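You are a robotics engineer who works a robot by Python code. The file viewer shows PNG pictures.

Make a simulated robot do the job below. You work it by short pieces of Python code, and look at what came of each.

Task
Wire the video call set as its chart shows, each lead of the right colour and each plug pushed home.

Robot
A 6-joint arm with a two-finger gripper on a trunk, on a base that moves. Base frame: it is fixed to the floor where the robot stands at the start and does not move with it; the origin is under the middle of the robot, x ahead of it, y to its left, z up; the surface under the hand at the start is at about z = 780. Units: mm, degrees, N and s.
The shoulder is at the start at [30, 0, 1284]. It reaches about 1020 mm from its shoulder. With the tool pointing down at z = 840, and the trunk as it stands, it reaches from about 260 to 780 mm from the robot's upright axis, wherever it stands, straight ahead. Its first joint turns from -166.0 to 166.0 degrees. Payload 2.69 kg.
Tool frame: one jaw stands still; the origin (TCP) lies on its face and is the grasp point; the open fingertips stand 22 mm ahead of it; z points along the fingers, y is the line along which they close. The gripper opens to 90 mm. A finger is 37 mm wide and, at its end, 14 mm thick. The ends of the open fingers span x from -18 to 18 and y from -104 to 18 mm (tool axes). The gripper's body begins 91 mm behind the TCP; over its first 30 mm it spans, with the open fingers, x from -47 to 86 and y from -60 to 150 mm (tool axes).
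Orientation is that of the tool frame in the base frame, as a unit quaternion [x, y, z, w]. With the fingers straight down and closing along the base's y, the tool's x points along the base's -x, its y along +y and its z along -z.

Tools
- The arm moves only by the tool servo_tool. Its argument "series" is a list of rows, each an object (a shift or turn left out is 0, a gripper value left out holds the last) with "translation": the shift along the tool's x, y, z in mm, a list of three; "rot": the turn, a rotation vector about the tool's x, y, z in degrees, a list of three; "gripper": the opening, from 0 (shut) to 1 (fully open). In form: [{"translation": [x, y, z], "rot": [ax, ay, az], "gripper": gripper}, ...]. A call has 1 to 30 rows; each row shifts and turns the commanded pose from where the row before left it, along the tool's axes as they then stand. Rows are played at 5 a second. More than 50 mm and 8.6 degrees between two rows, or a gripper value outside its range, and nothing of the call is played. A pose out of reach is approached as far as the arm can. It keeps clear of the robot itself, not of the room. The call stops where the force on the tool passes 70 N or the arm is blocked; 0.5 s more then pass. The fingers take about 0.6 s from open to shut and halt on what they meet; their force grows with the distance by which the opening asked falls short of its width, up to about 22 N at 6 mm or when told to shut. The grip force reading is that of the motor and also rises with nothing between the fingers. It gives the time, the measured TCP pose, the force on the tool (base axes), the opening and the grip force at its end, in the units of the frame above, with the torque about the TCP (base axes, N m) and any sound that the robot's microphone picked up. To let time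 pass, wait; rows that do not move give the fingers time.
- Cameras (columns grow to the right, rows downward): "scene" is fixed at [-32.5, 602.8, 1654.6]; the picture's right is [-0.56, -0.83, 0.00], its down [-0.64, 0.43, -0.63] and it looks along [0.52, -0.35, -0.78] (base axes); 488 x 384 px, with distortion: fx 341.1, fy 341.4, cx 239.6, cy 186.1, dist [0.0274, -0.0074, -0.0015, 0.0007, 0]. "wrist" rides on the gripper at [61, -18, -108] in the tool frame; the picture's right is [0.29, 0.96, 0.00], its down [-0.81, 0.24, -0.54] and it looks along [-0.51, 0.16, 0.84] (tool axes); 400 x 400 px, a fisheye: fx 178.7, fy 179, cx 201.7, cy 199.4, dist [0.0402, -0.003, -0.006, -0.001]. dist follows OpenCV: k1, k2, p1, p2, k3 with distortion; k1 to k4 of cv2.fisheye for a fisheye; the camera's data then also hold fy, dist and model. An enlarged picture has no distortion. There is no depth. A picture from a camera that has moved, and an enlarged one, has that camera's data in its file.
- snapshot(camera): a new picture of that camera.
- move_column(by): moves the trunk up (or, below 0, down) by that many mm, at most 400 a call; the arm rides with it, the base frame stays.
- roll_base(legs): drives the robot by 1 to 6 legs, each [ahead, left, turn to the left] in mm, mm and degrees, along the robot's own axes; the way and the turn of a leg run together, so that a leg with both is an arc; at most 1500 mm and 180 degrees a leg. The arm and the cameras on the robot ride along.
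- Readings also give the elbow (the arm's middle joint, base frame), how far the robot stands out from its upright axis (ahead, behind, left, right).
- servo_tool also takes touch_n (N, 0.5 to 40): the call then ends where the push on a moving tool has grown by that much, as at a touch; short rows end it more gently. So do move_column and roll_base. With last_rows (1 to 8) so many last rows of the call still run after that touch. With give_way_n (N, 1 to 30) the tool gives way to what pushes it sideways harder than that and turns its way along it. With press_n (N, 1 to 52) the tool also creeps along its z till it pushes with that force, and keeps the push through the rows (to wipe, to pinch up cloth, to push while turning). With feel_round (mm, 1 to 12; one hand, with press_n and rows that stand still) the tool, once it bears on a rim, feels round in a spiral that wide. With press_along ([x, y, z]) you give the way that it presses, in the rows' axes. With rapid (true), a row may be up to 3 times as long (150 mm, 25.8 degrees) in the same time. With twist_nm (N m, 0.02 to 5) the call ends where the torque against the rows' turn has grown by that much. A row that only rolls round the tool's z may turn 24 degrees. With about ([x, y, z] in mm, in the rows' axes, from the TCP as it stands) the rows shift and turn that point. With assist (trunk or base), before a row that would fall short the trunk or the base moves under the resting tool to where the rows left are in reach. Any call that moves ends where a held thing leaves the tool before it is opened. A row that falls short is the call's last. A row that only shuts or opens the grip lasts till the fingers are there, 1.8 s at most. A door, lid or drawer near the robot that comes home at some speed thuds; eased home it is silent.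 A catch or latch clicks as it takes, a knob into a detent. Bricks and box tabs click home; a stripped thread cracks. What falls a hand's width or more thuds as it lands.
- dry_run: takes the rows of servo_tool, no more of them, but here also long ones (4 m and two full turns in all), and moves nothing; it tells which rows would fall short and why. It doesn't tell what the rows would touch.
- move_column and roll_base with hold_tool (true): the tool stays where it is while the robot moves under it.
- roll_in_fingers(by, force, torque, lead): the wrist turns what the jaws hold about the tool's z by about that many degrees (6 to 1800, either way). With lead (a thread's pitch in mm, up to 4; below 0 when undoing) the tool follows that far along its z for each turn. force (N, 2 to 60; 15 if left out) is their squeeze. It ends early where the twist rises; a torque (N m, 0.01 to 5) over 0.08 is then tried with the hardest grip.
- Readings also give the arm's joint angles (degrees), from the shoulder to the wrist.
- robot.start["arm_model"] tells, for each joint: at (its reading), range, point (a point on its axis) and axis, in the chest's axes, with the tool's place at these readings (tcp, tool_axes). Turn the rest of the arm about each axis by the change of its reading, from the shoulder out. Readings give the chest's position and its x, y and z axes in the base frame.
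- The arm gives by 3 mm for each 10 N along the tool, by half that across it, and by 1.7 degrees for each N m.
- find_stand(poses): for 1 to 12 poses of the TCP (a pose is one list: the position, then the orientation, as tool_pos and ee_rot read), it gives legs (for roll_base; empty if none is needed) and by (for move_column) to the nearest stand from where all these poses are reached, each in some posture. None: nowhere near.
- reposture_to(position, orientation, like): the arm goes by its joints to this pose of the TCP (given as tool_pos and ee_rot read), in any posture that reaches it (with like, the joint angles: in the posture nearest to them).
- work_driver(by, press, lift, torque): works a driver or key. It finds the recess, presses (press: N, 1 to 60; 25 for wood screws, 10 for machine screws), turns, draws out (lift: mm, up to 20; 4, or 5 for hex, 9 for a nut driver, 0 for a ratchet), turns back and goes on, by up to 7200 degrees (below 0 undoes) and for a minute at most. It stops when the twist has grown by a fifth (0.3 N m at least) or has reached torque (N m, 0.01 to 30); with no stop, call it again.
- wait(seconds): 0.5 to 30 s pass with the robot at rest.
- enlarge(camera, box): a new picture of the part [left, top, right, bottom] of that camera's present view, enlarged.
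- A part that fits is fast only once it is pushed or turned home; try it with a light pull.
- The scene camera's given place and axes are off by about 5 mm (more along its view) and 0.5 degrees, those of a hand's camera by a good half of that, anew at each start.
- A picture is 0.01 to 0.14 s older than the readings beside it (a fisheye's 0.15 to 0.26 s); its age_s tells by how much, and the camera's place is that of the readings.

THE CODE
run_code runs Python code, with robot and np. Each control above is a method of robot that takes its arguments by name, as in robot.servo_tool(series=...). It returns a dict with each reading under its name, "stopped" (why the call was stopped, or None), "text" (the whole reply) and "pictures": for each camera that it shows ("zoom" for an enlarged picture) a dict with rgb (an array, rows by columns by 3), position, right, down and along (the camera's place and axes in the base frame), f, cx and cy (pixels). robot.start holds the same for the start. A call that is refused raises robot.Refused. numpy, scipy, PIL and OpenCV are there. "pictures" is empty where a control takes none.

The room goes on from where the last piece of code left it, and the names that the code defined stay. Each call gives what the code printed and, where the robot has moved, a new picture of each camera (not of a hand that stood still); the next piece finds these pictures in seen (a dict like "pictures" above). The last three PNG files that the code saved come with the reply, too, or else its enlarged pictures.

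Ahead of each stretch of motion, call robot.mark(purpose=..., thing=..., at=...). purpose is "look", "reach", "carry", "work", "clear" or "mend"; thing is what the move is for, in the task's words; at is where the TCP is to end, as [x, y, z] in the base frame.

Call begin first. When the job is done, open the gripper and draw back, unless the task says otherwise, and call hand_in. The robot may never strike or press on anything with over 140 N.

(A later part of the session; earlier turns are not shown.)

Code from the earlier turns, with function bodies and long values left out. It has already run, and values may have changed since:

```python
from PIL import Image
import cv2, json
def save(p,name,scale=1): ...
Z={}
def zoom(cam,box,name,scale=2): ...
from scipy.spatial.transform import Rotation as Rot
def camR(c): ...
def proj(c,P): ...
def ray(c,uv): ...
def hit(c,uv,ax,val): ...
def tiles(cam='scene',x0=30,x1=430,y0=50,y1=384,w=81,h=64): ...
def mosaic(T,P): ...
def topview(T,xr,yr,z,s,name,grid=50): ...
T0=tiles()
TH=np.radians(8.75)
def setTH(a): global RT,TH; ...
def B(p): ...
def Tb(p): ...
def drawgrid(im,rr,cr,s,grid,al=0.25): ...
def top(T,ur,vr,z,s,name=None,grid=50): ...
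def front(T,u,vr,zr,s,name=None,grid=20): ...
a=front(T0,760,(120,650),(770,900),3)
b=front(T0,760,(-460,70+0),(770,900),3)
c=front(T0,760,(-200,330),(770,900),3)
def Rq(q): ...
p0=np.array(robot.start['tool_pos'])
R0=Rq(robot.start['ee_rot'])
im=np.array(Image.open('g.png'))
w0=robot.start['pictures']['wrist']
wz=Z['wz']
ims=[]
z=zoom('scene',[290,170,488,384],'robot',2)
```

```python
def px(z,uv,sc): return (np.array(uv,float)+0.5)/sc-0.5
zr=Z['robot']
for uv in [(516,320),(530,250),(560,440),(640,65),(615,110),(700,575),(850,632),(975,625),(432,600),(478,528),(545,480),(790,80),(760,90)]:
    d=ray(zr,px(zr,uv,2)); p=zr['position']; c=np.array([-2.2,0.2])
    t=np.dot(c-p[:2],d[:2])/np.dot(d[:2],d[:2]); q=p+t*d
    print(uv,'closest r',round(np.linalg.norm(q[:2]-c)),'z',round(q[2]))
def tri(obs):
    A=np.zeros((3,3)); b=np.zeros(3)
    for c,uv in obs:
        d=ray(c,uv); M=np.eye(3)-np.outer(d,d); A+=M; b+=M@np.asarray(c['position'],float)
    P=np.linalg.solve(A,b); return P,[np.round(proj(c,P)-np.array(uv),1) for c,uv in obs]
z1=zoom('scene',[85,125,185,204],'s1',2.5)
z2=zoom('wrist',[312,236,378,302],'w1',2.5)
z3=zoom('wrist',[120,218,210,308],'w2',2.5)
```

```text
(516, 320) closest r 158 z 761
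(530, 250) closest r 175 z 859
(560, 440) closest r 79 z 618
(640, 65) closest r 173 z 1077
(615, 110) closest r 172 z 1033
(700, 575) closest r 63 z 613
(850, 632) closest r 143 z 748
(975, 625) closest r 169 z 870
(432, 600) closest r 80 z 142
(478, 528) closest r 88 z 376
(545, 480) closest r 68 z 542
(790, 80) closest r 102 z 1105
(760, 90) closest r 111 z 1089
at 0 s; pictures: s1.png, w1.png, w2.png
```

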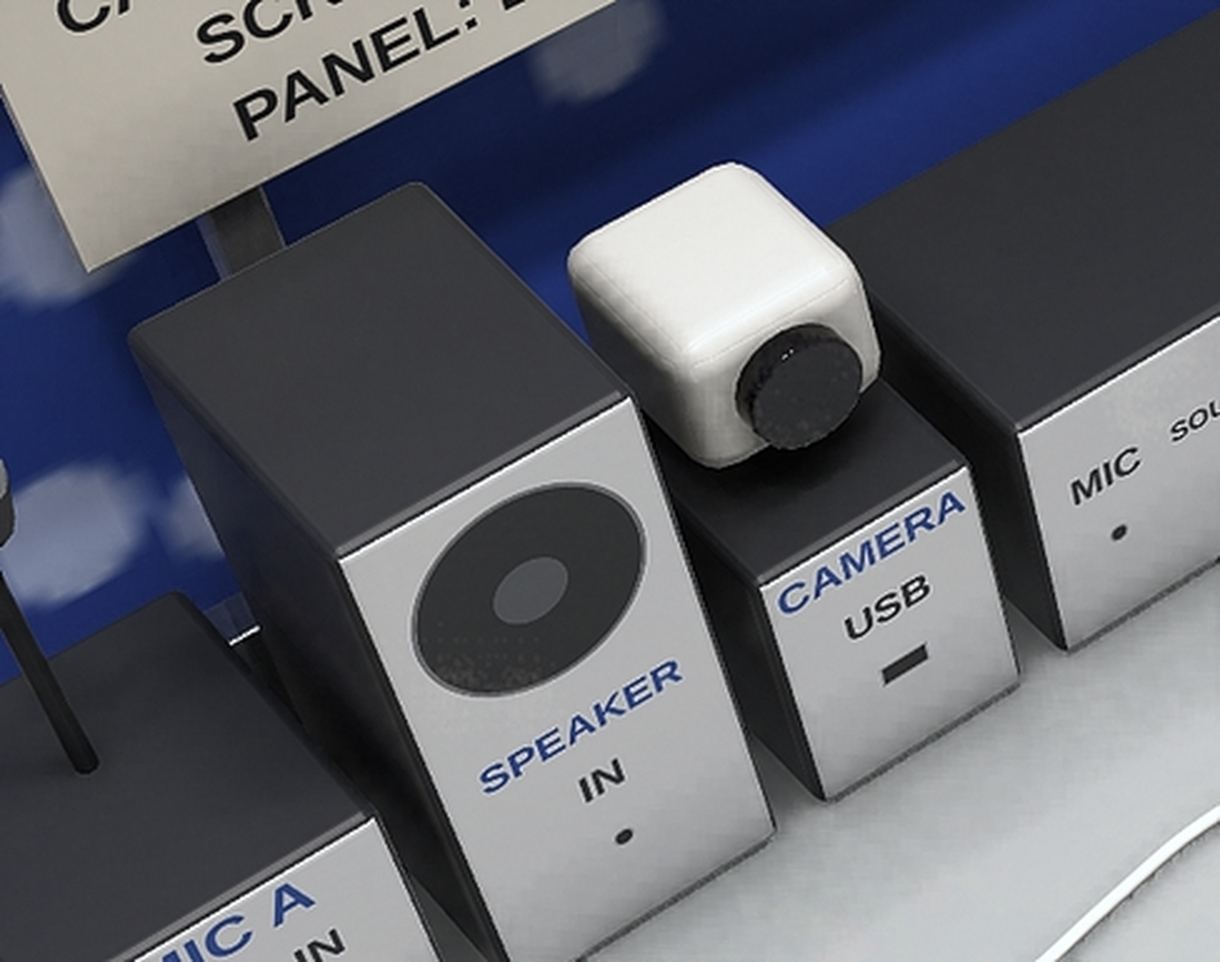

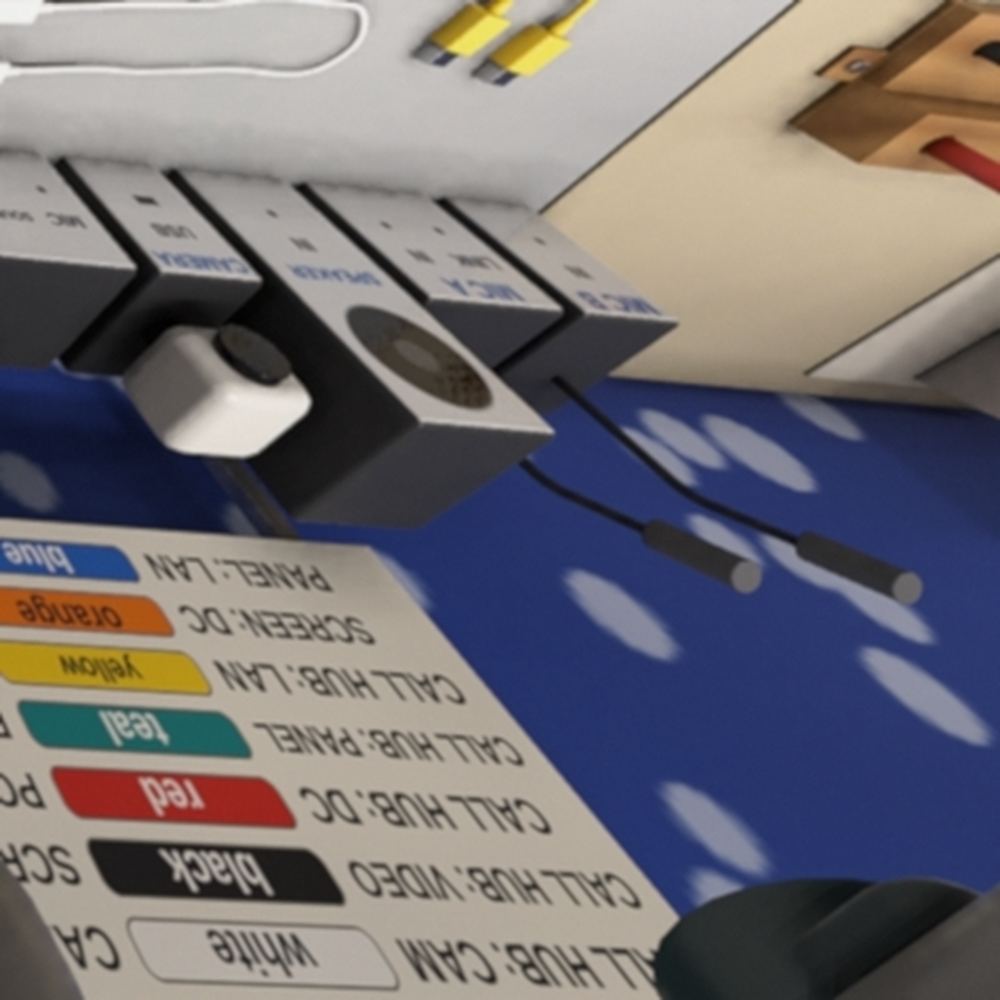

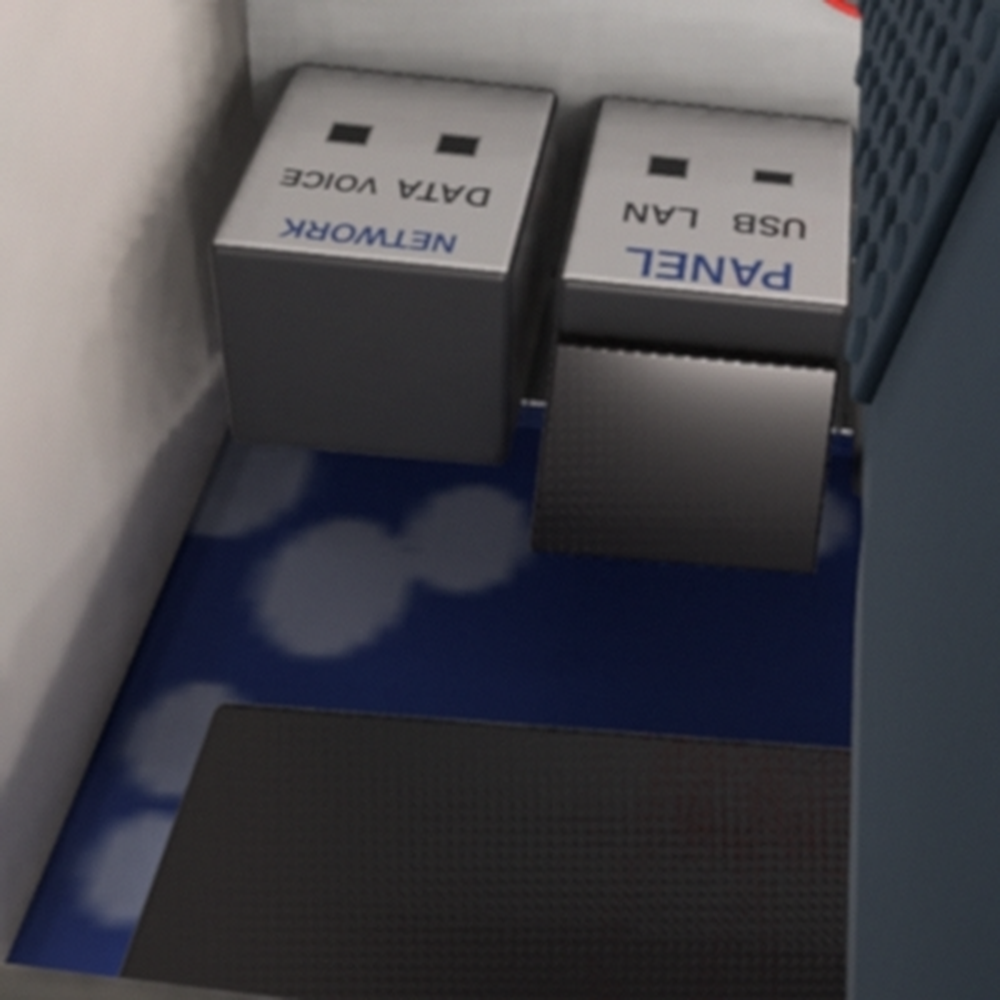

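```python
def T2(n,a,b):
    P,e=tri([(Z[a[0]],px(0,a[1],2.5)),(Z[b[0]],px(0,b[1],2.5))]); print(n,np.round(Tb(P),1),e)
T2('spk top L',('s1',(338,555)),('w1',(553,432)))
T2('spk top R',('s1',(630,395)),('w1',(420,422)))
T2('cam lens',('s1',(805,392)),('w1',(252,352)))
T2('spk in',('s1',(624,836)),('w1',(272,213)))
T2('cam usb',('s1',(905,665)),('w1',(146,200)))
T2('hub mic',('s1',(1119,532)),('w1',(41,188)))
T2('voice',('h',(937,715)),('w2',(349,133)))
T2('data',('h',(887,747)),('w2',(457,145)))
T2('plan',('h',(789,807)),('w2',(669,167)))
T2('pusb',('h',(737,839)),('w2',(773,177)))
T2('panel top R',('h',(725,541)),('w2',(532,550)))
T2('panel bot R',('h',(806,655)),('w2',(558,345)))
T2('mon bot R',('h',(886,368)),('w2',(220,706)))
T2('net top R',('h',(987,600)),('w2',(216,245)))
z=zoom('scene',[35,150,115,213],'s2',2.5)
```

```text
spk top L [758.7 433.  947.9] [array([0.9, 1.9]), array([0.1, 1. ])]
spk top R [758.1 357.2 948. ] [array([0.3, 0.7]), array([0. , 0.4])]
cam lens [770.4 310.5 906.6] [array([0.4, 0.9]), array([0. , 0.5])]
spk in [756.6 395.9 814.9] [array([0.3, 0.5]), array([-0. ,  0.3])]
cam usb [755.9 310.8 815.1] [array([0.2, 0.3]), array([-0. ,  0.2])]
hub mic [755.5 241.6 815. ] [array([0.5, 1. ]), array([-0. ,  0.5])]
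voice [ 752.1 -400.5  817.3] [array([0.3, 0.8]), array([-0.4,  1.2])]
data [ 753.4 -364.1  815.8] [array([0.1, 0.4]), array([-0.2,  0.6])]
plan [ 752.4 -290.6  817.3] [array([0.2, 0.5]), array([-0.2,  0.7])]
pusb [ 752.8 -254.2  816.8] [array([0.2, 0.5]), array([-0.2,  0.8])]
panel top R [ 833.1 -318.5  912.8] [array([0.1, 0.5]), array([-0.3,  0.7])]
panel bot R [ 775.1 -317.7  878.8] [array([0.2, 0.7]), array([-0.3,  1. ])]
mon bot R [ 807.2 -390.5  983.3] [array([-0. ,  0.9]), array([-0.9,  1.5])]
net top R [ 752.5 -426.3  871.4] [array([0.2, 0.9]), array([-0.6,  1.4])]
at 0 s; pictures: s2.png
```

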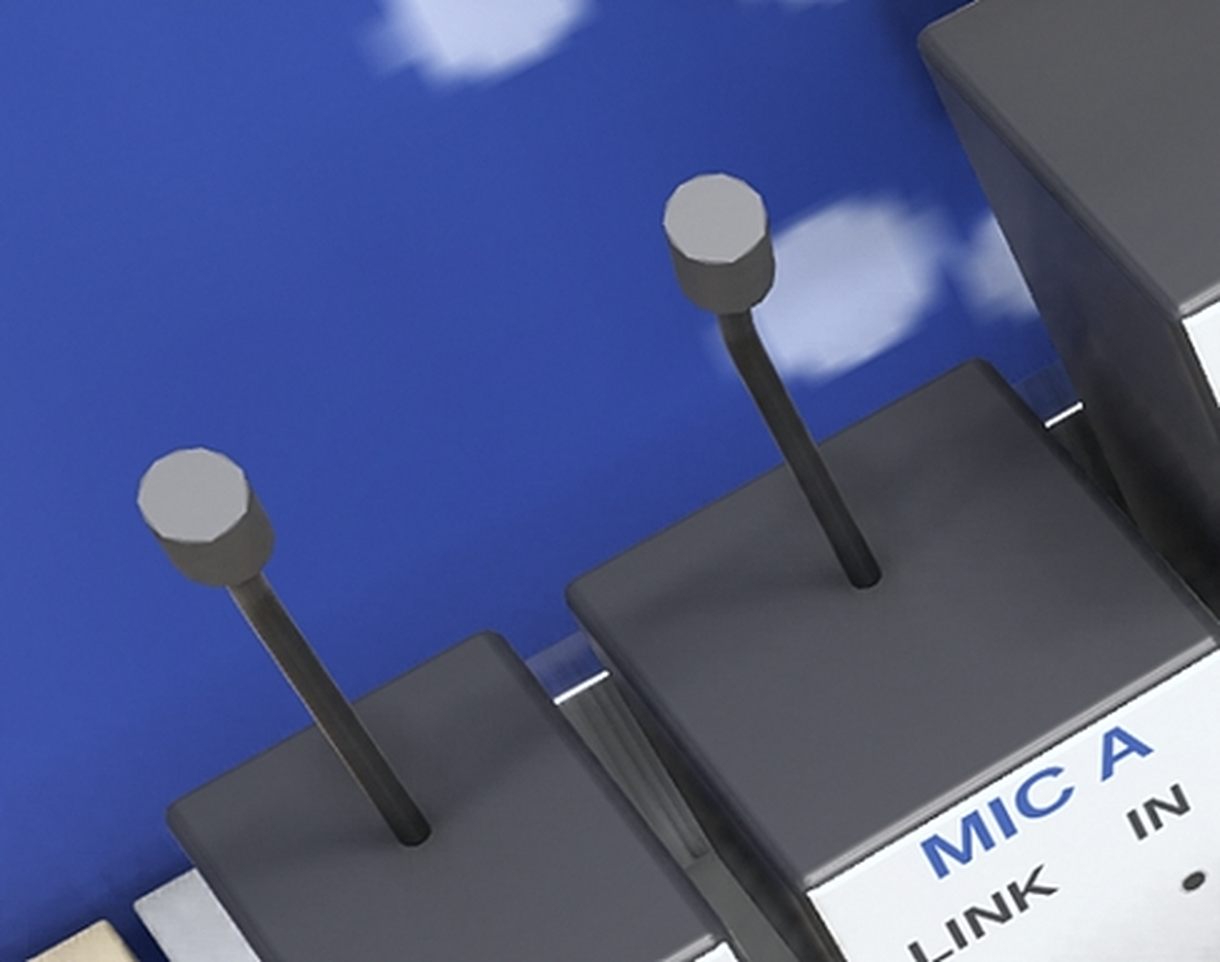

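```python
T2('micB head',('s2',(193,495)),('w1',(906,586)))
T2('micA head',('s2',(714,218)),('w1',(745,575)))
T2('micB foot',('s2',(413,838)),('w1',(556,378)))
# hand geometry: rays in tool frame
g=Z['g']
def toolray(c,uv,p=p0,R=R0):
    return R.T@(np.asarray(c['position'])-p), R.T@ray(c,uv)
def toolhit(c,uv,ax,val,p=p0,R=R0):
    o,d=toolray(c,uv,p,R); return o+d*(val-o[ax])/d[ax]
for n,uv,ax,val in [('fix tip -x',(465,743),2,22),('fix tip +x',(578,795),2,22),('body corner',(693,433),2,-91),('body corner2',(560,360),2,-91),('body c3',(880,355),2,-91),('greenbox',(505,335),2,-91),('greenbox',(555,365),2,-91),('white',(352,583),1,150),('white',(186,420),1,150),('white',(508,385),0,25),('white',(330,218),0,-25),('mv tip',(820,622),0,18),('mv tip',(726,560),0,-18),('pad',(740,490),1,-90),('pad',(822,522),1,-90),('pad',(818,600),1,-90),('pad',(737,565),1,-90),('ring',(578,255),2,-130),('ring',(872,262),2,-130),('ring',(740,328),2,-130),('wrist',(643,30),2,-200),('wrist',(975,30),2,-200)]:
    print(n,np.round(toolhit(g,px(0,uv,2.5),ax,val),1))
print('wrist view')
for n,uv,ax,val in [('mv tip',(175,348),0,18),('mv inner',(208,380),0,18),('mv pad back',(205,530),0,-15),('mv pad back',(188,533),0,15),('pivot',(168,667),0,20),('body edge',(30,690),2,-91),('body edge',(60,680),2,-91),('body edge',(300,765),2,-91),('body edge',(720,810),2,-91),('mv outer',(40,660),0,18),('mv outer',(80,480),0,18),('mv outer',(120,385),0,18),('fix tip',(532,416),0,18),('fix step',(622,528),0,18),('fix step',(590,520),0,18),('fix base',(693,745),0,18)]:
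    print(n,np.round(toolhit(w0,px(0,uv,2.5),ax,val),1))
print('zoom')
for n,uv,ax,val in [('tip',(387,210),0,18.5),('tip',(490,238),0,18.5),('',(560,305),0,18.5),('',(615,420),0,18.5),('',(632,510),0,18.5),('',(695,715),0,18.5),('',(848,768),0,18.5),('pad tip',(355,235),1,0),('pad',(432,885),1,0)]:
    print(n,np.round(toolhit(Z['wz2'],px(0,uv,2.5),ax,val),1))
```

```text
micB head [ 780.4  583.3 1000. ] [array([1.1, 2.3]), array([0.2, 0.9])]
micA head [ 780.   492.8 1000.3] [array([0.8, 1.8]), array([0.1, 0.8])]
micB foot [818.3 584.  869.1] [array([0., 0.]), array([0., 0.])]
fix tip -x [-22.6   3.6  22. ]
fix tip +x [13.3 -3.4 22. ]
body corner [ 15.2   8.9 -91. ]
body corner2 [-29.5   8.3 -91. ]
body c3 [ 16.  -63.9 -91. ]
greenbox [-46.8  10.2 -91. ]
greenbox [-28.4  11.4 -91. ]
white [  27.6  150.  -101.7]
white [ -32.2  150.  -115.8]
white [  25.   109.4 -137.7]
white [ -25.   125.  -161.3]
mv tip [ 18.  -85.8  -6.7]
mv tip [-18.  -88.1  -7.7]
pad [-23.  -90.  -26.6]
pad [  4.6 -90.  -29.7]
pad [ 12.6 -90.   -9.5]
pad [-15.2 -90.   -6.9]
ring [ -18.4   32.4 -130. ]
ring [  25.2  -25.7 -130. ]
ring [  28.9   28.3 -130. ]
wrist [   2.9   68.1 -200. ]
wrist [  45.2    5.5 -200. ]
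wrist view
mv tip [  18.  -100.4   -2.9]
mv inner [ 18.  -78.7 -18. ]
mv pad back [-15.  -73.5 -31.1]
mv pad back [ 15.  -54.2 -62.7]
pivot [ 20.  -42.3 -86.3]
body edge [  2.8 -70.4 -91. ]
body edge [ 14.5 -57.1 -91. ]
body edge [ 18.4 -26.7 -91. ]
body edge [ 15.9  20.6 -91. ]
mv outer [ 18.  -58.2 -91.4]
mv outer [ 18.  -76.4 -62.6]
mv outer [ 18.  -96.3 -30.1]
fix tip [18.   0.8  9.8]
fix step [ 18.   17.  -36.5]
fix step [ 18.   10.  -36.6]
fix base [ 18.   17.2 -82.7]
zoom
tip [18.5  0.1  9.7]
tip [18.5  6.4 10. ]
 [18.5  9.9  2.7]
 [ 18.5  11.1 -10.5]
 [ 18.5  10.6 -20. ]
 [ 18.5  10.7 -36.6]
 [ 18.5  17.1 -37.7]
pad tip [13.7  0.  17.1]
pad [ 15.    0.  -46.9]
at 0 s; pictures: none, as the robot has not moved
```

```python
SN=['MICB_IN','MICA_LINK','MICA_IN','SPK_IN','CAM_USB','H_MIC','H_SOUND','H_CAM','H_VIDEO','H_DC','H_PANEL','H_LAN','S_VIDEO','S_DC','P_LEFT','P_RIGHT','PN_USB','PN_LAN','N_DATA','N_VOICE']
sv=[583.7,511.5,474.2,395,309.3,239.7,202.3,165,127.6,90.2,52.8,15.4,-50.7,-88,-156.5,-194,-262.5,-300,-373.5,-411]
S0={n:np.array([760,v,811.5-(584-v)*0.0031]) for n,v in zip(SN,sv)}
def patch(c,center,ax1,ax2,h1,h2,s):
    # image rows along -ax2, cols along ax1 (base frame vectors)
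    a=np.arange(-h1*s,h1*s+1)/s; b=np.arange(h2*s,-h2*s-1,-1)/s
    P=np.asarray(center)[None,None]+a[None,:,None]*np.asarray(ax1)+b[:,None,None]*np.asarray(ax2)
    uv=proj(c,P).astype(np.float32)
    return cv2.remap(np.ascontiguousarray(c['rgb']).astype(np.uint8),uv[...,0],uv[...,1],cv2.INTER_CUBIC),P
def sockdet(c,Pt,s=6,h=13,maxd=7):
    im,P=patch(c,B(Pt),B([0,-1,0]),[0,0,1.],h,h,s)
    g=cv2.GaussianBlur(im.astype(np.float32).mean(2),(0,0),1)
    bg=np.percentile(g,70); lo=np.percentile(g,0.7)
    m=(g<(bg+lo)/2).astype(np.uint8)
    n,lab,st,ce=cv2.connectedComponentsWithStats(m)
    best=None
    for i in range(1,n):
        x,y,w,hh,a=st[i]
        if x==0 or y==0 or x+w==m.shape[1] or y+hh==m.shape[0] or a<8*s*s: continue
        d=np.hypot(*(ce[i]-h*s))/s
        if d<maxd and (best is None or d<best[0]): best=(d,i)
    if best is None or bg-lo<30: return None,im,None
    i=best[1]; cx,cy=ce[i]
    Q=B(Pt)+B([0,-1,0])*(cx/s-h)+np.array([0,0,1.])*(h-cy/s)
    im=im.copy(); cv2.drawMarker(im,(int(round(cx)),int(round(cy))),(255,0,0),0,8,1)
    return Q,im,(st[i][2]/s,st[i][3]/s)
def bestile(T,P):
    def m(t):
        uv=proj(t,P); H,W=t['rgb'].shape[:2]; return min(uv[0],W-uv[0],uv[1],H-uv[1])
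    return max(T,key=m)
def zat(cam,P,base,k=6.0):
    uv=proj(base,P); H,W=base['rgb'].shape[:2]; w=W/k; h=H/k
    x=float(np.clip(uv[0]-w/2,0,W-w)); y=float(np.clip(uv[1]-h/2,0,H-h))
    return robot.enlarge(camera=cam,box=[int(round(x)),int(round(y)),int(round(x))+int(round(w)),int(round(y))+int(round(h))])['pictures']['zoom']
sc0=robot.start['pictures']['scene']
OBS=[]  # (cam, name, origin, dir, toolp, toolR)
ims=[]
for n in SN:
    z=zat('scene',B(S0[n]),sc0)
    Q,im,sz=sockdet(z,S0[n]); ims.append(im)
    d=Q-z['position']; OBS.append(('scene',n,np.array(z['position']),d/np.linalg.norm(d),None,None))
    print(n,np.round(Tb(Q),1),np.round(sz,1))
SW={n:np.array([752.5+(S0[n][1]+411)*0.005,-400.5+(S0[n][1]+411)*0.988,816.5]) for n in SN}
ims2=[]
for n in SN:
    z=zat('wrist',B(SW[n]),w0)
    Q,im,sz=sockdet(z,SW[n]); ims2.append(im)
    if Q is not None:
        d=Q-z['position']; OBS.append(('wrist',n,np.array(z['position']),d/np.linalg.norm(d),p0,R0))
        print(n,np.round(Tb(Q),1),np.round(sz,1))
Image.fromarray(np.vstack([np.hstack(ims[:10]),np.hstack(ims[10:]),np.hstack(ims2[:10]),np.hstack(ims2[10:])])).save('sock.png')
```

```text
MICB_IN [760.  583.6 811.7] [4.8 4.7]
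MICA_LINK [760.  511.5 811.6] [4.8 4.7]
MICA_IN [760.  474.2 811.4] [4.8 4.8]
SPK_IN [760.  395.  811.2] [4.8 4.7]
CAM_USB [760.  309.3 810.7] [13.8  6. ]
H_MIC [760.  239.7 810.5] [4.8 4.7]
H_SOUND [760.  202.4 810.3] [4.7 4.7]
H_CAM [760.  164.8 810.2] [13.8  6.2]
H_VIDEO [760.  127.6 810.2] [15.8  6.2]
H_DC [760.   90.4 809.9] [6.8 6.8]
H_PANEL [760.   52.9 809.8] [14.   6.2]
H_LAN [760.   15.7 809.7] [13.5  9.5]
S_VIDEO [760.  -50.4 809.6] [16.   6.2]
S_DC [760.  -87.9 809.4] [7.  6.7]
P_LEFT [ 760.  -156.6  809.1] [7.  6.7]
P_RIGHT [ 760.  -193.8  808.9] [7.  6.8]
PN_USB [ 760.  -262.4  808.7] [14.   6.3]
PN_LAN [ 760.  -300.   808.6] [13.7  9.8]
N_DATA [ 760.  -373.9  808.1] [13.7  9.7]
N_VOICE [ 760.  -411.3  807.9] [13.7  9.7]
MICA_LINK [757.1 511.3 814.2] [7.5 6.2]
MICA_IN [756.9 474.2 814.5] [7.  6.3]
SPK_IN [756.5 395.7 814.5] [6.2 5.8]
CAM_USB [756.1 310.9 814.7] [13.   5.5]
H_MIC [755.8 242.  814.6] [5. 5.]
H_SOUND [755.6 205.  814.7] [5.  4.8]
H_CAM [755.4 168.1 815. ] [13.3  5.7]
H_VIDEO [755.2 131.1 815.3] [15.3  5.8]
H_DC [755.   94.1 815. ] [6.3 6.5]
H_PANEL [754.8  57.2 815.2] [13.2  5.8]
H_LAN [754.6  20.5 815.4] [13.2  9.3]
PN_USB [ 753.2 -254.2  815.6] [13.5  5.8]
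PN_LAN [ 753.1 -291.   815.8] [13.3  9.3]
N_DATA [ 752.7 -363.6  815.8] [13.2  9.3]
N_VOICE [ 752.5 -400.8  815.6] [13.2  9.3]
at 0 s; pictures: sock.png
```

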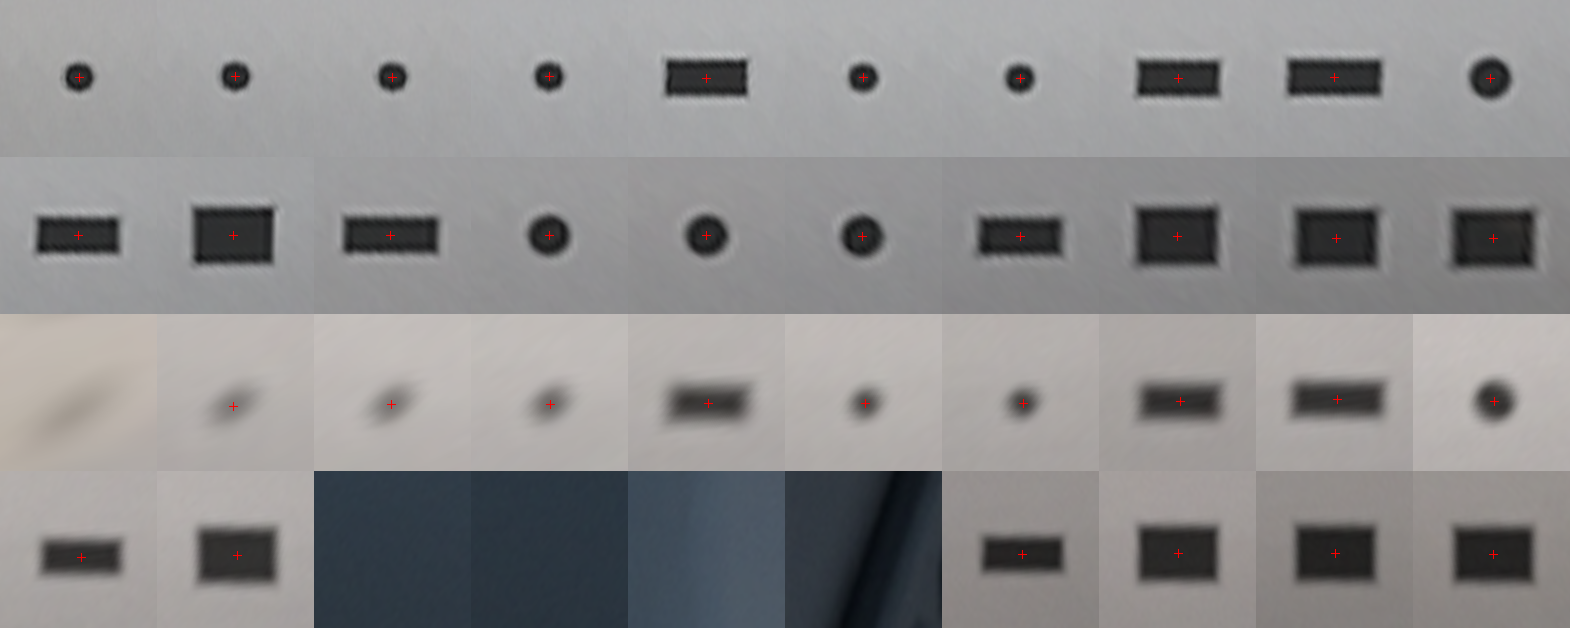

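```python
for uv in [(700,60),(720,140),(760,180),(810,192),(900,170),(990,125)]:
    d=ray(wz,px(0,uv,2.5)); p=wz['position']; c=np.array([-2.2,0.2])
    t=np.dot(c-p[:2],d[:2])/np.dot(d[:2],d[:2]); q=p+t*d
    print(uv,'closest r',round(np.linalg.norm(q[:2]-c)),'z',round(q[2]), 'r at z',[ (zz,round(np.linalg.norm((p+d*(zz-p[2])/d[2])[:2]-c))) for zz in (700,750,800,850,900)])
def Rtool(head,tilt=0.,roll=0.):
    # heading in table frame (deg), fingers down; tilt: fingers lean forward; roll about plug axis (+ = top to the left)
    R0_=np.array([[-1,0,0],[0,1,0],[0,0,-1.]])
    return RT@Rot.from_euler('z',head,degrees=True).as_matrix()@Rot.from_euler('x',-roll,degrees=True).as_matrix()@Rot.from_euler('y',-tilt,degrees=True).as_matrix()@R0_
def pose(pt,head,tilt=0,roll=0): return list(map(float,B(pt)))+list(map(float,Rot.from_matrix(Rtool(head,tilt,roll)).as_quat()))
ps=[pose([735,-392,833],0),pose([635,505,803],-5),pose([330,135,803],-85),pose([395,-200,803],178),pose([735,320,833],0)]
r=robot.find_stand(poses=ps); print(r['text'])
```

```text
(700, 60) closest r 47 z 624 r at z [(700, 73), (750, 104), (800, 138), (850, 173), (900, 209)]
(720, 140) closest r 44 z 618 r at z [(700, 74), (750, 106), (800, 140), (850, 175), (900, 211)]
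(760, 180) closest r 119 z 696 r at z [(700, 119), (750, 127), (800, 146), (850, 173), (900, 204)]
(810, 192) closest r 160 z 781 r at z [(700, 178), (750, 163), (800, 161), (850, 173), (900, 195)]
(900, 170) closest r 179 z 869 r at z [(700, 264), (750, 225), (800, 196), (850, 180), (900, 182)]
(990, 125) closest r 176 z 916 r at z [(700, 336), (750, 282), (800, 234), (850, 197), (900, 177)]
legs: None
by: None
at 0 s; pictures: scene, wrist
```

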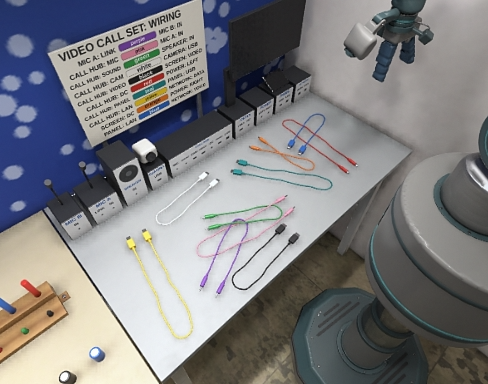

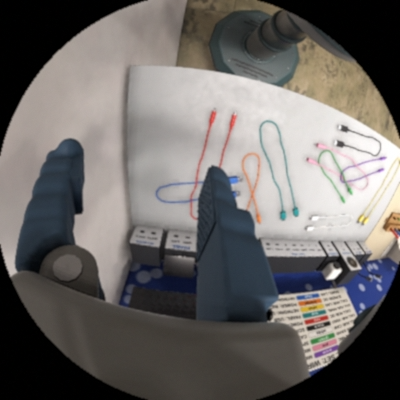

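```python
for i,p in enumerate(ps):
    print(i,robot.find_stand(poses=[p])['text'].split('\n')[:2])
print(robot.find_stand(poses=[ps[0],ps[1]])['text'].split('\n')[:2])
print(robot.find_stand(poses=[ps[0],ps[3]])['text'].split('\n')[:2])
print(robot.find_stand(poses=[ps[0],ps[2],ps[3],ps[4]])['text'].split('\n')[:2])
def row_to(pa,Ra,pb,Rb):
    return {'translation':[float(x) for x in Ra.T@(pb-pa)],'rot':[float(x) for x in Rot.from_matrix(Ra.T@Rb).as_rotvec(degrees=True)]}
for rel,h in [([645,-382,833],0),([545,515,803],-5),([240,145,803],-85),([305,-190,803],178)]:
    r=robot.dry_run(series=[row_to(p0,R0,np.array(rel,float),RT.T@Rtool(h))]); print(rel,r['text'][:700]); print()
```

```text
0 ['legs: [[225.0, -75.0, 0.0]]', 'by: 0.0']
1 ['legs: [[150.0, 150.0, 0.0]]', 'by: 0.0']
2 ['legs: []', 'by: 0.0']
3 ['legs: []', 'by: 0.0']
4 ['legs: [[150.0, 150.0, 0.0]]', 'by: 0.0']
['legs: [[150.0, 75.0, 0.0]]', 'by: 0.0']
['legs: [[150.0, -75.0, 0.0]]', 'by: 0.0']
['legs: [[150.0, -75.0, 0.0]]', 'by: 0.0']
[645, -382, 833] every row is in reach

[545, 515, 803] every row is in reach

[240, 145, 803] every row is in reach

[305, -190, 803] would fall short: row 1 (row 1: joint 6 at its end (1 is at the shoulder); short by 51.0 mm and 26.0 degrees; another posture of the arm reaches the last pose; with assist the robot looks for a place from which the rows are in reach)
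at 0 s; pictures: scene, wrist
```

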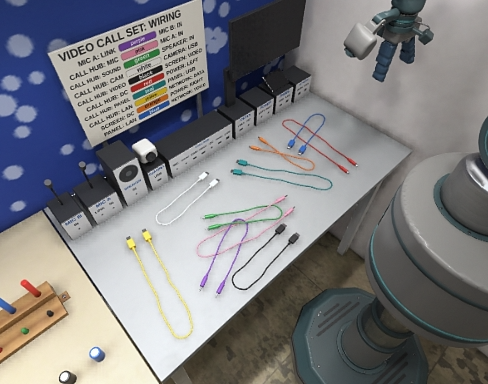

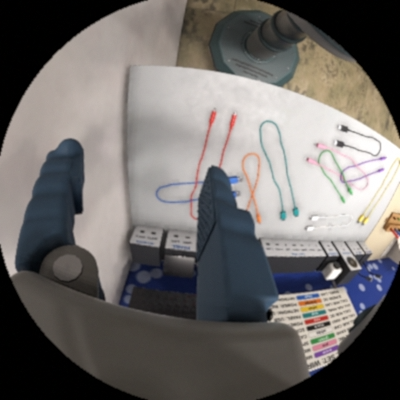

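```python
ST={}
def upd(r,show=True):
    ST['p']=np.array(r['tool_pos'],float); ST['R']=Rq(r['ee_rot']); ST['r']=r
    if r.get('pictures') and 'wrist' in r['pictures']: ST['w']=r['pictures']['wrist']
    if show:
        Rr=RT.T@ST['R']@np.array([[-1,0,0],[0,1,0],[0,0,-1.]])
        e=Rot.from_matrix(Rr).as_euler('ZYX',degrees=True)
        print('t=%.1f'%r['clock'],'tcp(T)',np.round(Tb(ST['p']),1),'yaw/pitch/roll',np.round(e,2),'F(T)',np.round(Tb(r['wrist_force']),1),'M',np.round(Tb(r['wrist_torque']),2),'w',r['width'],'gf',r['finger_force'],'stop',r['stopped'], *[l for l in r['text'].split('\n') if 'sound' in l.lower() or 'heard' in l.lower() or 'short' in l.lower()])
    return r
robot.mark(purpose='reach',thing='blue lead, first plug',at=[float(x) for x in B([548,-165,803])])
r=upd(robot.roll_base(legs=[[82,-4,8.75]])); print(r['text'])
def wobs(names,guess=None,show=None,h=13):
    w=robot.snapshot(camera='wrist')['pictures']['wrist']; ims=[]; got={}
    for n in names:
        G=(guess or SW)[n]
        uv=proj(w,B(G))
        if np.hypot(uv[0]-200,uv[1]-200)>185: continue
        z=zat('wrist',B(G),w)
        Q,im,sz=sockdet(z,G,h=h); ims.append(im)
        if Q is not None:
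            d=Q-z['position']; got[n]=('wrist',n,np.array(z['position']),d/np.linalg.norm(d),ST['p'].copy(),ST['R'].copy())
            print(n,np.round(Tb(Q),1),np.round(sz,1))
    if show and ims:
        while len(ims)%10 and len(ims)>10: ims.append(np.zeros_like(ims[0]))
        Image.fromarray(np.vstack([np.hstack(ims[i:i+10]) for i in range(0,len(ims),10)])).save(show)
    return got
g1=wobs(SN[3:],show='sock.png')
```

```text
t=1.7 tcp(T) [ 529.6 -200.1 1114.7] yaw/pitch/roll [ 0.2  -0.02  0.23] F(T) [-0.4  0.4  0.7] M [ 0.01  0.02 -0.02] w 90.1 gf 0.1 stop None
clock: 1.7
tool_pos: [553.9, -117.2, 1114.7]
ee_rot: [-0.078, 0.997, 0.002, 0.0]
wrist_force: [-0.5, 0.3, 0.7]
wrist_torque: [0.01, 0.02, -0.02]
width: 90.1
finger_force: 0.1
joint angles: [24.6, 24.7, 0.0, 119.5, 0.1, 35.8, -24.7]
elbow: [308.9, -49.7, 1637.7]
trunk travel left (down, up): [-352.0, 188.0]
robot x, y, heading: [82.7, 1.3, 8.8]
stands out: [510.0, 270.0, 270.0, 298.0]
chest position: [85.2, 1.7, 1282.8]
chest axes: [[0.9877, 0.1563, -0.0024], [-0.1563, 0.9877, 0.001], [0.0025, -0.0006, 1.0]]
SPK_IN [756.5 393.5 815.3] [6.2 5.8]
CAM_USB [756.1 308.9 815.4] [13.   5.7]
H_MIC [755.8 240.4 815.6] [5.2 5. ]
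H_SOUND [755.6 203.6 815.7] [5.  4.8]
H_CAM [755.4 166.9 815.9] [13.2  5.8]
H_VIDEO [755.2 129.9 816. ] [15.2  5.8]
H_DC [755.   93.1 816.1] [6.5 6.3]
H_PANEL [754.8  56.2 815.9] [13.3  5.8]
P_LEFT [ 753.8 -149.8  816.5] [6.5 6.2]
P_RIGHT [ 753.6 -186.6  816.4] [6.8 6.7]
PN_USB [ 753.2 -254.2  816.5] [13.5  5.8]
PN_LAN [ 753.1 -290.8  816.6] [13.2  9.3]
N_DATA [ 752.7 -363.4  816.6] [13.2  9.2]
N_VOICE [ 752.5 -400.1  816.7] [13.2  9.2]
at 2 s; pictures: scene, wrist, sock.png
```

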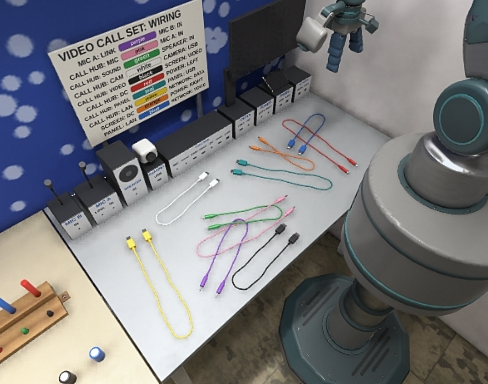

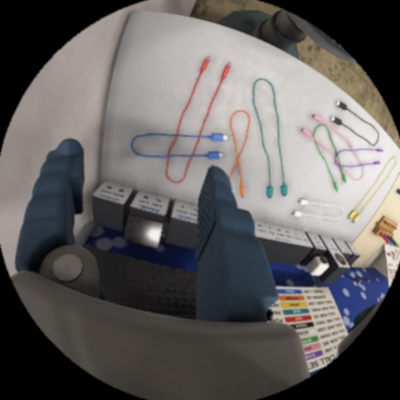

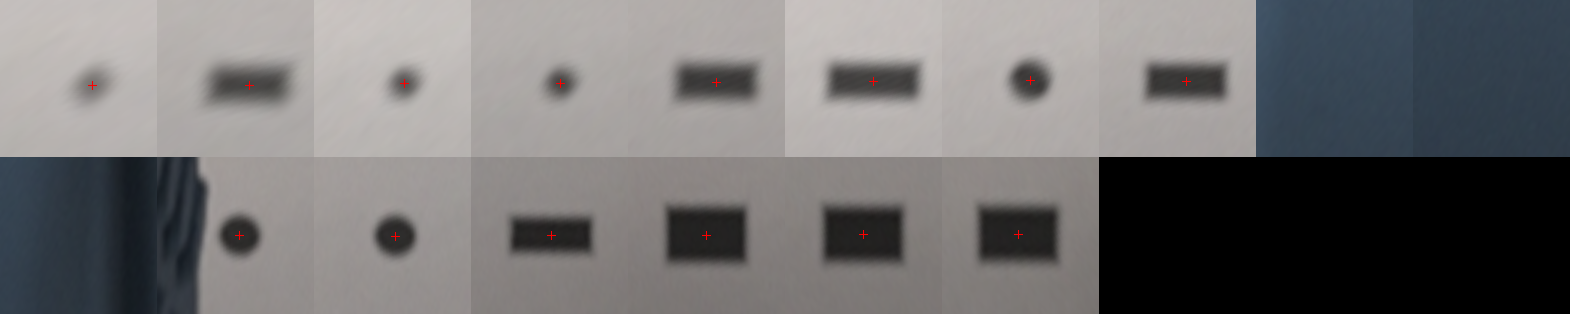

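```python
OBS+=list(g1.values())
W1=ST['w']=robot.snapshot(camera='wrist')['pictures']['wrist']; P1=(ST['p'].copy(),ST['R'].copy())
print('cam in tool',ST['R'].T@(W1['position']-ST['p']),'\n',np.round(camR(W1)@ST['R'],4)); print(R0.T@(w0['position']-p0),'\n',np.round(camR(w0)@R0,4))
r=upd(robot.move_column(by=-150)); print(r['text'])
g2=wobs(SN[4:],show='sock.png')
W2=robot.snapshot(camera='wrist')['pictures']['wrist']
print('cam in tool',ST['R'].T@(W2['position']-ST['p']),'\n',np.round(camR(W2)@ST['R'],4))
z=zat('scene',ST['p']+ST['R']@np.array([0,20,-70.]),sc0,k=3.8); Z['g2']=z; P2=(ST['p'].copy(),ST['R'].copy()); save(z,'g2.png',2.5)
```

```text
cam in tool [  58.91744511  -18.43836888 -106.192755  ] 
 [[ 0.2893  0.9572  0.0014]
 [-0.8092  0.2453 -0.5338]
 [-0.5113  0.1533  0.8456]]
[  60.31287959  -20.         -106.37958712] 
 [[ 0.2885  0.9575 -0.0016]
 [-0.8081  0.2426 -0.5368]
 [-0.5136  0.1562  0.8437]]
t=4.1 tcp(T) [ 530.9 -199.1  966.5] yaw/pitch/roll [ 0.2  -0.02  0.23] F(T) [ 0.9 -0.3 -0.6] M [-0.02 -0.02 -0.02] w 90.1 gf 0.0 stop None
clock: 4.1
tool_pos: [555.0, -116.0, 966.5]
ee_rot: [-0.078, 0.997, 0.002, 0.0]
wrist_force: [0.9, -0.2, -0.6]
wrist_torque: [-0.02, -0.02, -0.02]
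width: 90.1
finger_force: 0.0
joint angles: [24.6, 24.9, 0.0, 119.3, 0.1, 35.8, -24.7]
elbow: [311.4, -49.0, 1484.6]
trunk travel left (down, up): [-202.0, 338.0]
robot x, y, heading: [82.6, 1.3, 8.8]
stands out: [510.0, 270.0, 270.0, 299.0]
chest position: [86.4, 0.9, 1133.0]
chest axes: [[0.9877, 0.1563, -0.0026], [-0.1563, 0.9877, 0.001], [0.0027, -0.0006, 1.0]]
CAM_USB [756.1 310.6 812.9] [13.2  6. ]
H_MIC [755.8 242.  813.1] [5. 5.]
H_SOUND [755.6 205.1 813.2] [5.  4.8]
H_CAM [755.4 168.3 813.4] [13.3  6. ]
H_VIDEO [755.2 131.3 813.6] [15.2  5.8]
H_DC [755.   94.4 813.6] [6.5 6.7]
H_PANEL [754.8  57.6 813.7] [13.5  5.8]
P_LEFT [ 753.8 -148.9  814.2] [6.7 6.5]
P_RIGHT [ 753.6 -185.6  814.3] [6.8 6.7]
PN_USB [ 753.2 -253.2  814.5] [13.5  5.8]
PN_LAN [ 753.1 -290.   814.5] [13.2  9.2]
N_DATA [ 752.7 -362.3  814.7] [13.2  9.2]
N_VOICE [ 752.5 -399.2  814.7] [13.2  9.3]
cam in tool [  59.88434702  -18.79351253 -105.89447044] 
 [[ 0.2893  0.9572  0.0024]
 [-0.8096  0.246  -0.533 ]
 [-0.5108  0.1523  0.8461]]
at 4 s; pictures: scene, wrist, sock.png, g2.png
```

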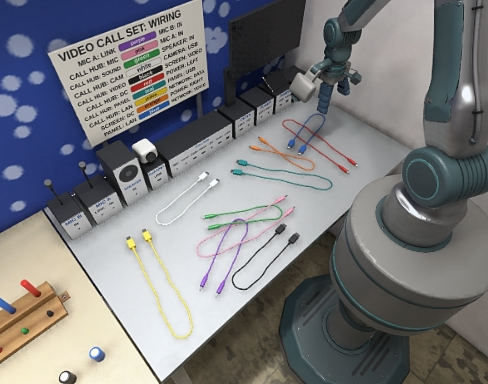

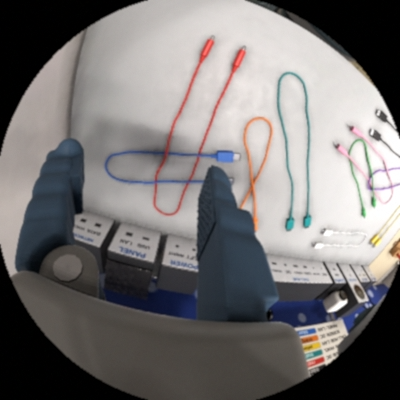

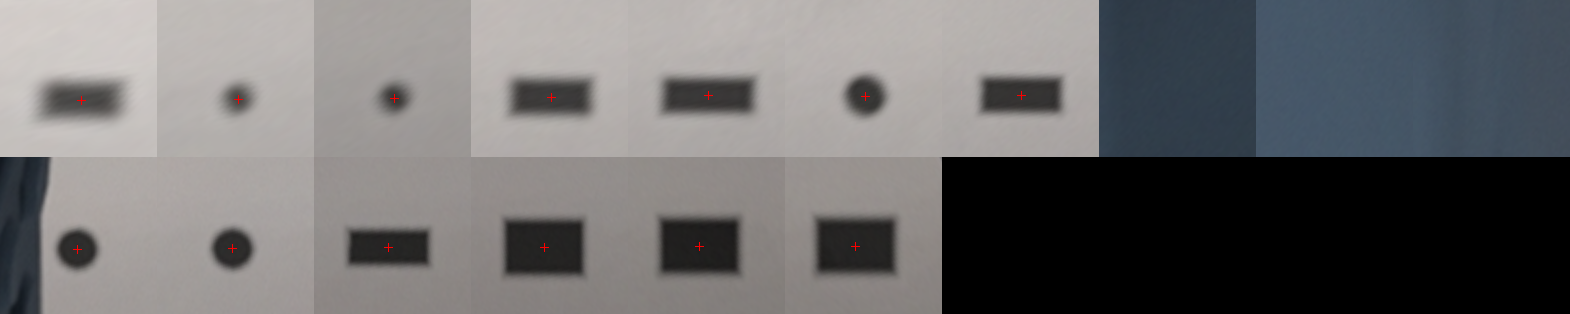

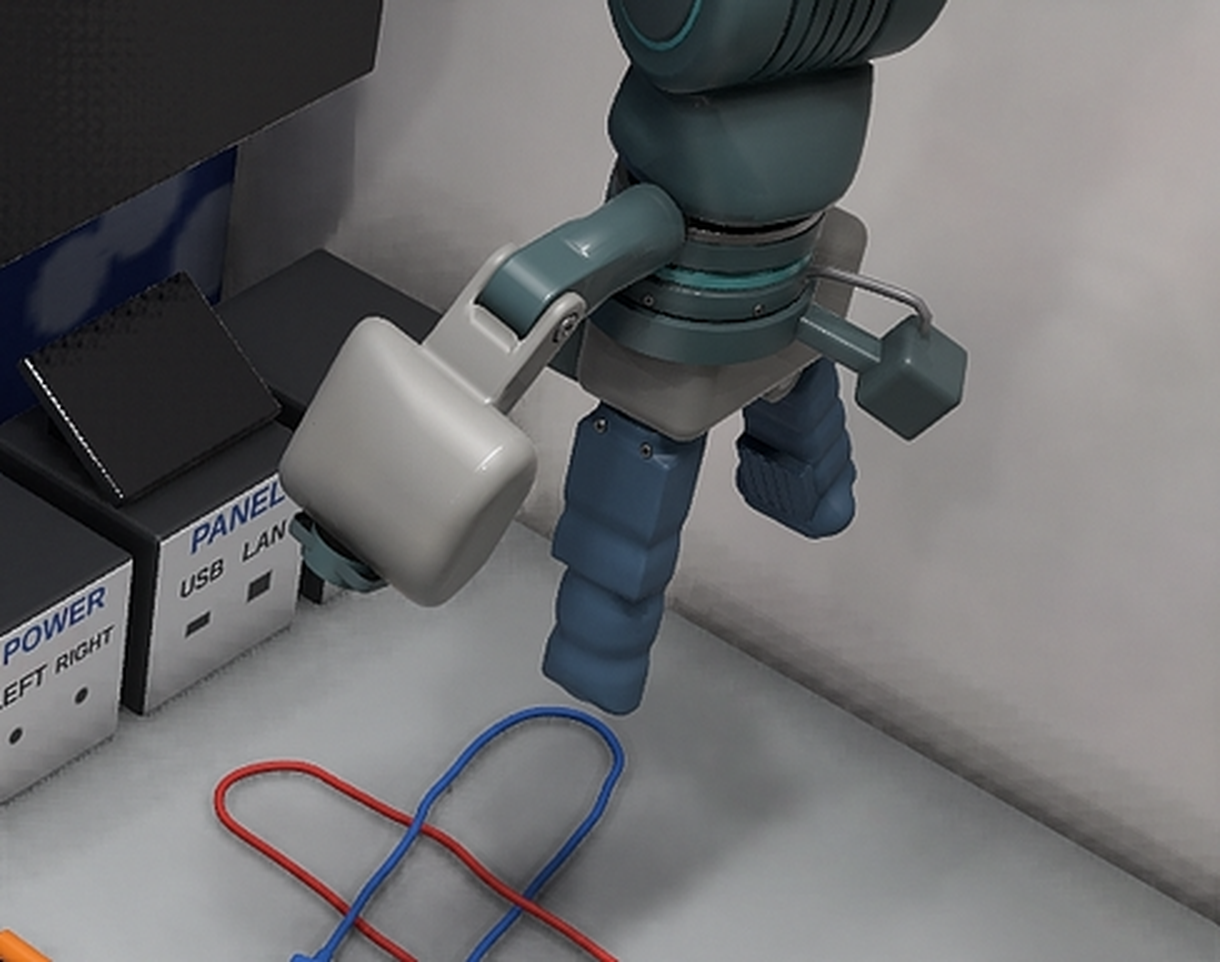

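```python
OBS+=list(g2.values())
for w in (w0,W1,W2): print(w['position'],w['right'],w['down'],w['along'])
for i in range(2):
    r=robot.snapshot(camera='wrist'); print(r['text'][:300], r['pictures']['wrist']['position'], r.get('tool_pos'))
print([k for k in r])
print(repr(ST['r']['ee_rot']))
```

```text
[ 387.7 -210.8 1221.8] [-0.2885  0.9575  0.0021] [0.8091 0.2426 0.5352] [ 0.5119  0.1562 -0.8447]
[ 498.6 -145.  1220.8] [-0.4347  0.9006  0.0024] [0.7614 0.366  0.5351] [ 0.481   0.2343 -0.8448]
[ 498.8 -144.3 1072.3] [-0.4347  0.9006  0.0013] [0.7616 0.3668 0.5342] [ 0.4806  0.2332 -0.8453]
taken [ 498.8 -144.3 1072.3] None
taken [ 498.8 -144.3 1072.3] None
['stopped', 'text', 'taken', 'pictures']
[-0.078, 0.997, 0.002, 0.0]
at 4 s; pictures: none, as the robot has not moved
```

```python
from scipy.optimize import least_squares
CAMT=np.array([61,-18,-108.])
def views():
    V={}
    for o in OBS:
        if o[0]=='wrist': V.setdefault(tuple(np.round(o[2],1)),[]).append(o)
    return V
CAL={'sc':np.zeros(6),'he':np.zeros(6)}
TOUCH=[]  # (name, axis, value(table frame), sigma)
def bundle(verbose=True):
    V=views(); keys=list(V); nS=len(SN)
    sobs=[o for o in OBS if o[0]=='scene']
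    def unpack(x): return x[:6],x[6:12],x[12:15],x[15:15+nS],x[15+nS:].reshape(-1,6)
    def socks(pl,vs): return {n:B([pl[0]+pl[1]*v/1000,v,pl[2]]) for n,v in zip(SN,vs)}
    def rr(o,d,P,sig):
        e=P-o; D=np.linalg.norm(e); c=np.cross(d,e/D)
        return c*D/np.hypot(0.08,sig*D)
    def res(x):
        sc,he,pl,vs,dv=unpack(x); S=socks(pl,vs); out=[sc[:3]/np.array([5,5,6]),sc[3:]/0.5,he[:3]/2.5,he[3:]/0.3,(dv[:,:3]/0.5).ravel(),(dv[:,3:]/0.08).ravel()]
        Rs=Rot.from_rotvec(sc[3:],degrees=True).as_matrix()
        for o in sobs: out.append(rr(o[2]+sc[:3],Rs@o[3],S[o[1]],0.00012))
        for k,dd in zip(keys,dv):
            Rt=V[k][0][5]; Rc=Rot.from_rotvec(dd[3:],degrees=True).as_matrix()@Rot.from_rotvec(Rt@he[3:],degrees=True).as_matrix()
            for o in V[k]: out.append(rr(o[2]+Rt@he[:3]+dd[:3],Rc@o[3],S[o[1]],0.0004))
        for n,ax,val,sg in TOUCH: out.append([(Tb(S[n])[ax]-val)/sg])
        return np.concatenate(out)
    x0=np.concatenate([CAL['sc'],CAL['he'],[755,5,815],[SW[n][1] for n in SN],np.zeros(6*len(keys))])
    s=least_squares(res,x0,loss='soft_l1',f_scale=2.0)
    sc,he,pl,vs,dv=unpack(s.x); sd=np.sqrt(np.diag(np.linalg.inv(s.jac.T@s.jac)))
    CAL.update(sc=sc,he=he,pl=pl,dv=dict(zip(keys,dv)))
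    for n,P in socks(pl,vs).items(): SW[n]=Tb(P)
    if verbose:
        print('cost',round(2*s.cost,1),'n',len(s.fun)); print('scene',np.round(sc,2),'+-',np.round(sd[:6],2)); print('hand',np.round(he,2),'+-',np.round(sd[6:12],2)); print('plane',np.round(pl,2),'+-',np.round(sd[12:15],2))
        print('v',np.round(vs,1),'+-',np.round(sd[15:15+nS].mean(),2)); print(np.round(dv[-8:],2))
bundle()
def fixs(c):
    c=dict(c); Rs=Rot.from_rotvec(CAL['sc'][3:],degrees=True).as_matrix()
    c['position']=np.asarray(c['position'])+CAL['sc'][:3]
    for k in ('right','down','along'): c[k]=Rs@np.asarray(c[k])
    return c
def fixw(c,Rt=None):
    Rt=ST['R'] if Rt is None else Rt
    c=dict(c); Rs=Rot.from_rotvec(Rt@CAL['he'][3:],degrees=True).as_matrix()
    c['position']=np.asarray(c['position'])+Rt@CAL['he'][:3]
    for k in ('right','down','along'): c[k]=Rs@np.asarray(c[k])
    return c
za=zat('wrist',B([553,-160,790]),W2); zb=zat('scene',B([575,-160,790]),sc0)
save(za,'za.png',2); save(zb,'zb.png',2)
```

```text
cost 15.7 n 216
scene [-1.37  7.28  0.44 -0.05  0.03 -0.05] +- [4.35 3.55 5.06 0.17 0.28 0.21]
hand [-0.21 -1.1   0.07 -0.12  0.02 -0.1 ] +- [2.34 2.42 2.44 0.08 0.2  0.23]
plane [757.27   3.39 811.85] +- [2.93 4.48 3.06]
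v [ 589.8  517.7  480.4  401.3  315.7  246.3  209.1  171.8  134.6   97.4
   60.1   23.1  -42.9  -80.2 -148.4 -185.5 -253.8 -291.  -364.2 -401.5] +- 2.91
[[ 0.11 -0.01 -0.25 -0.03  0.02  0.  ]
 [-0.01  0.14 -0.05  0.02  0.01  0.03]
 [-0.08 -0.19  0.3   0.02 -0.02 -0.02]]
at 4 s; pictures: za.png, zb.png
```

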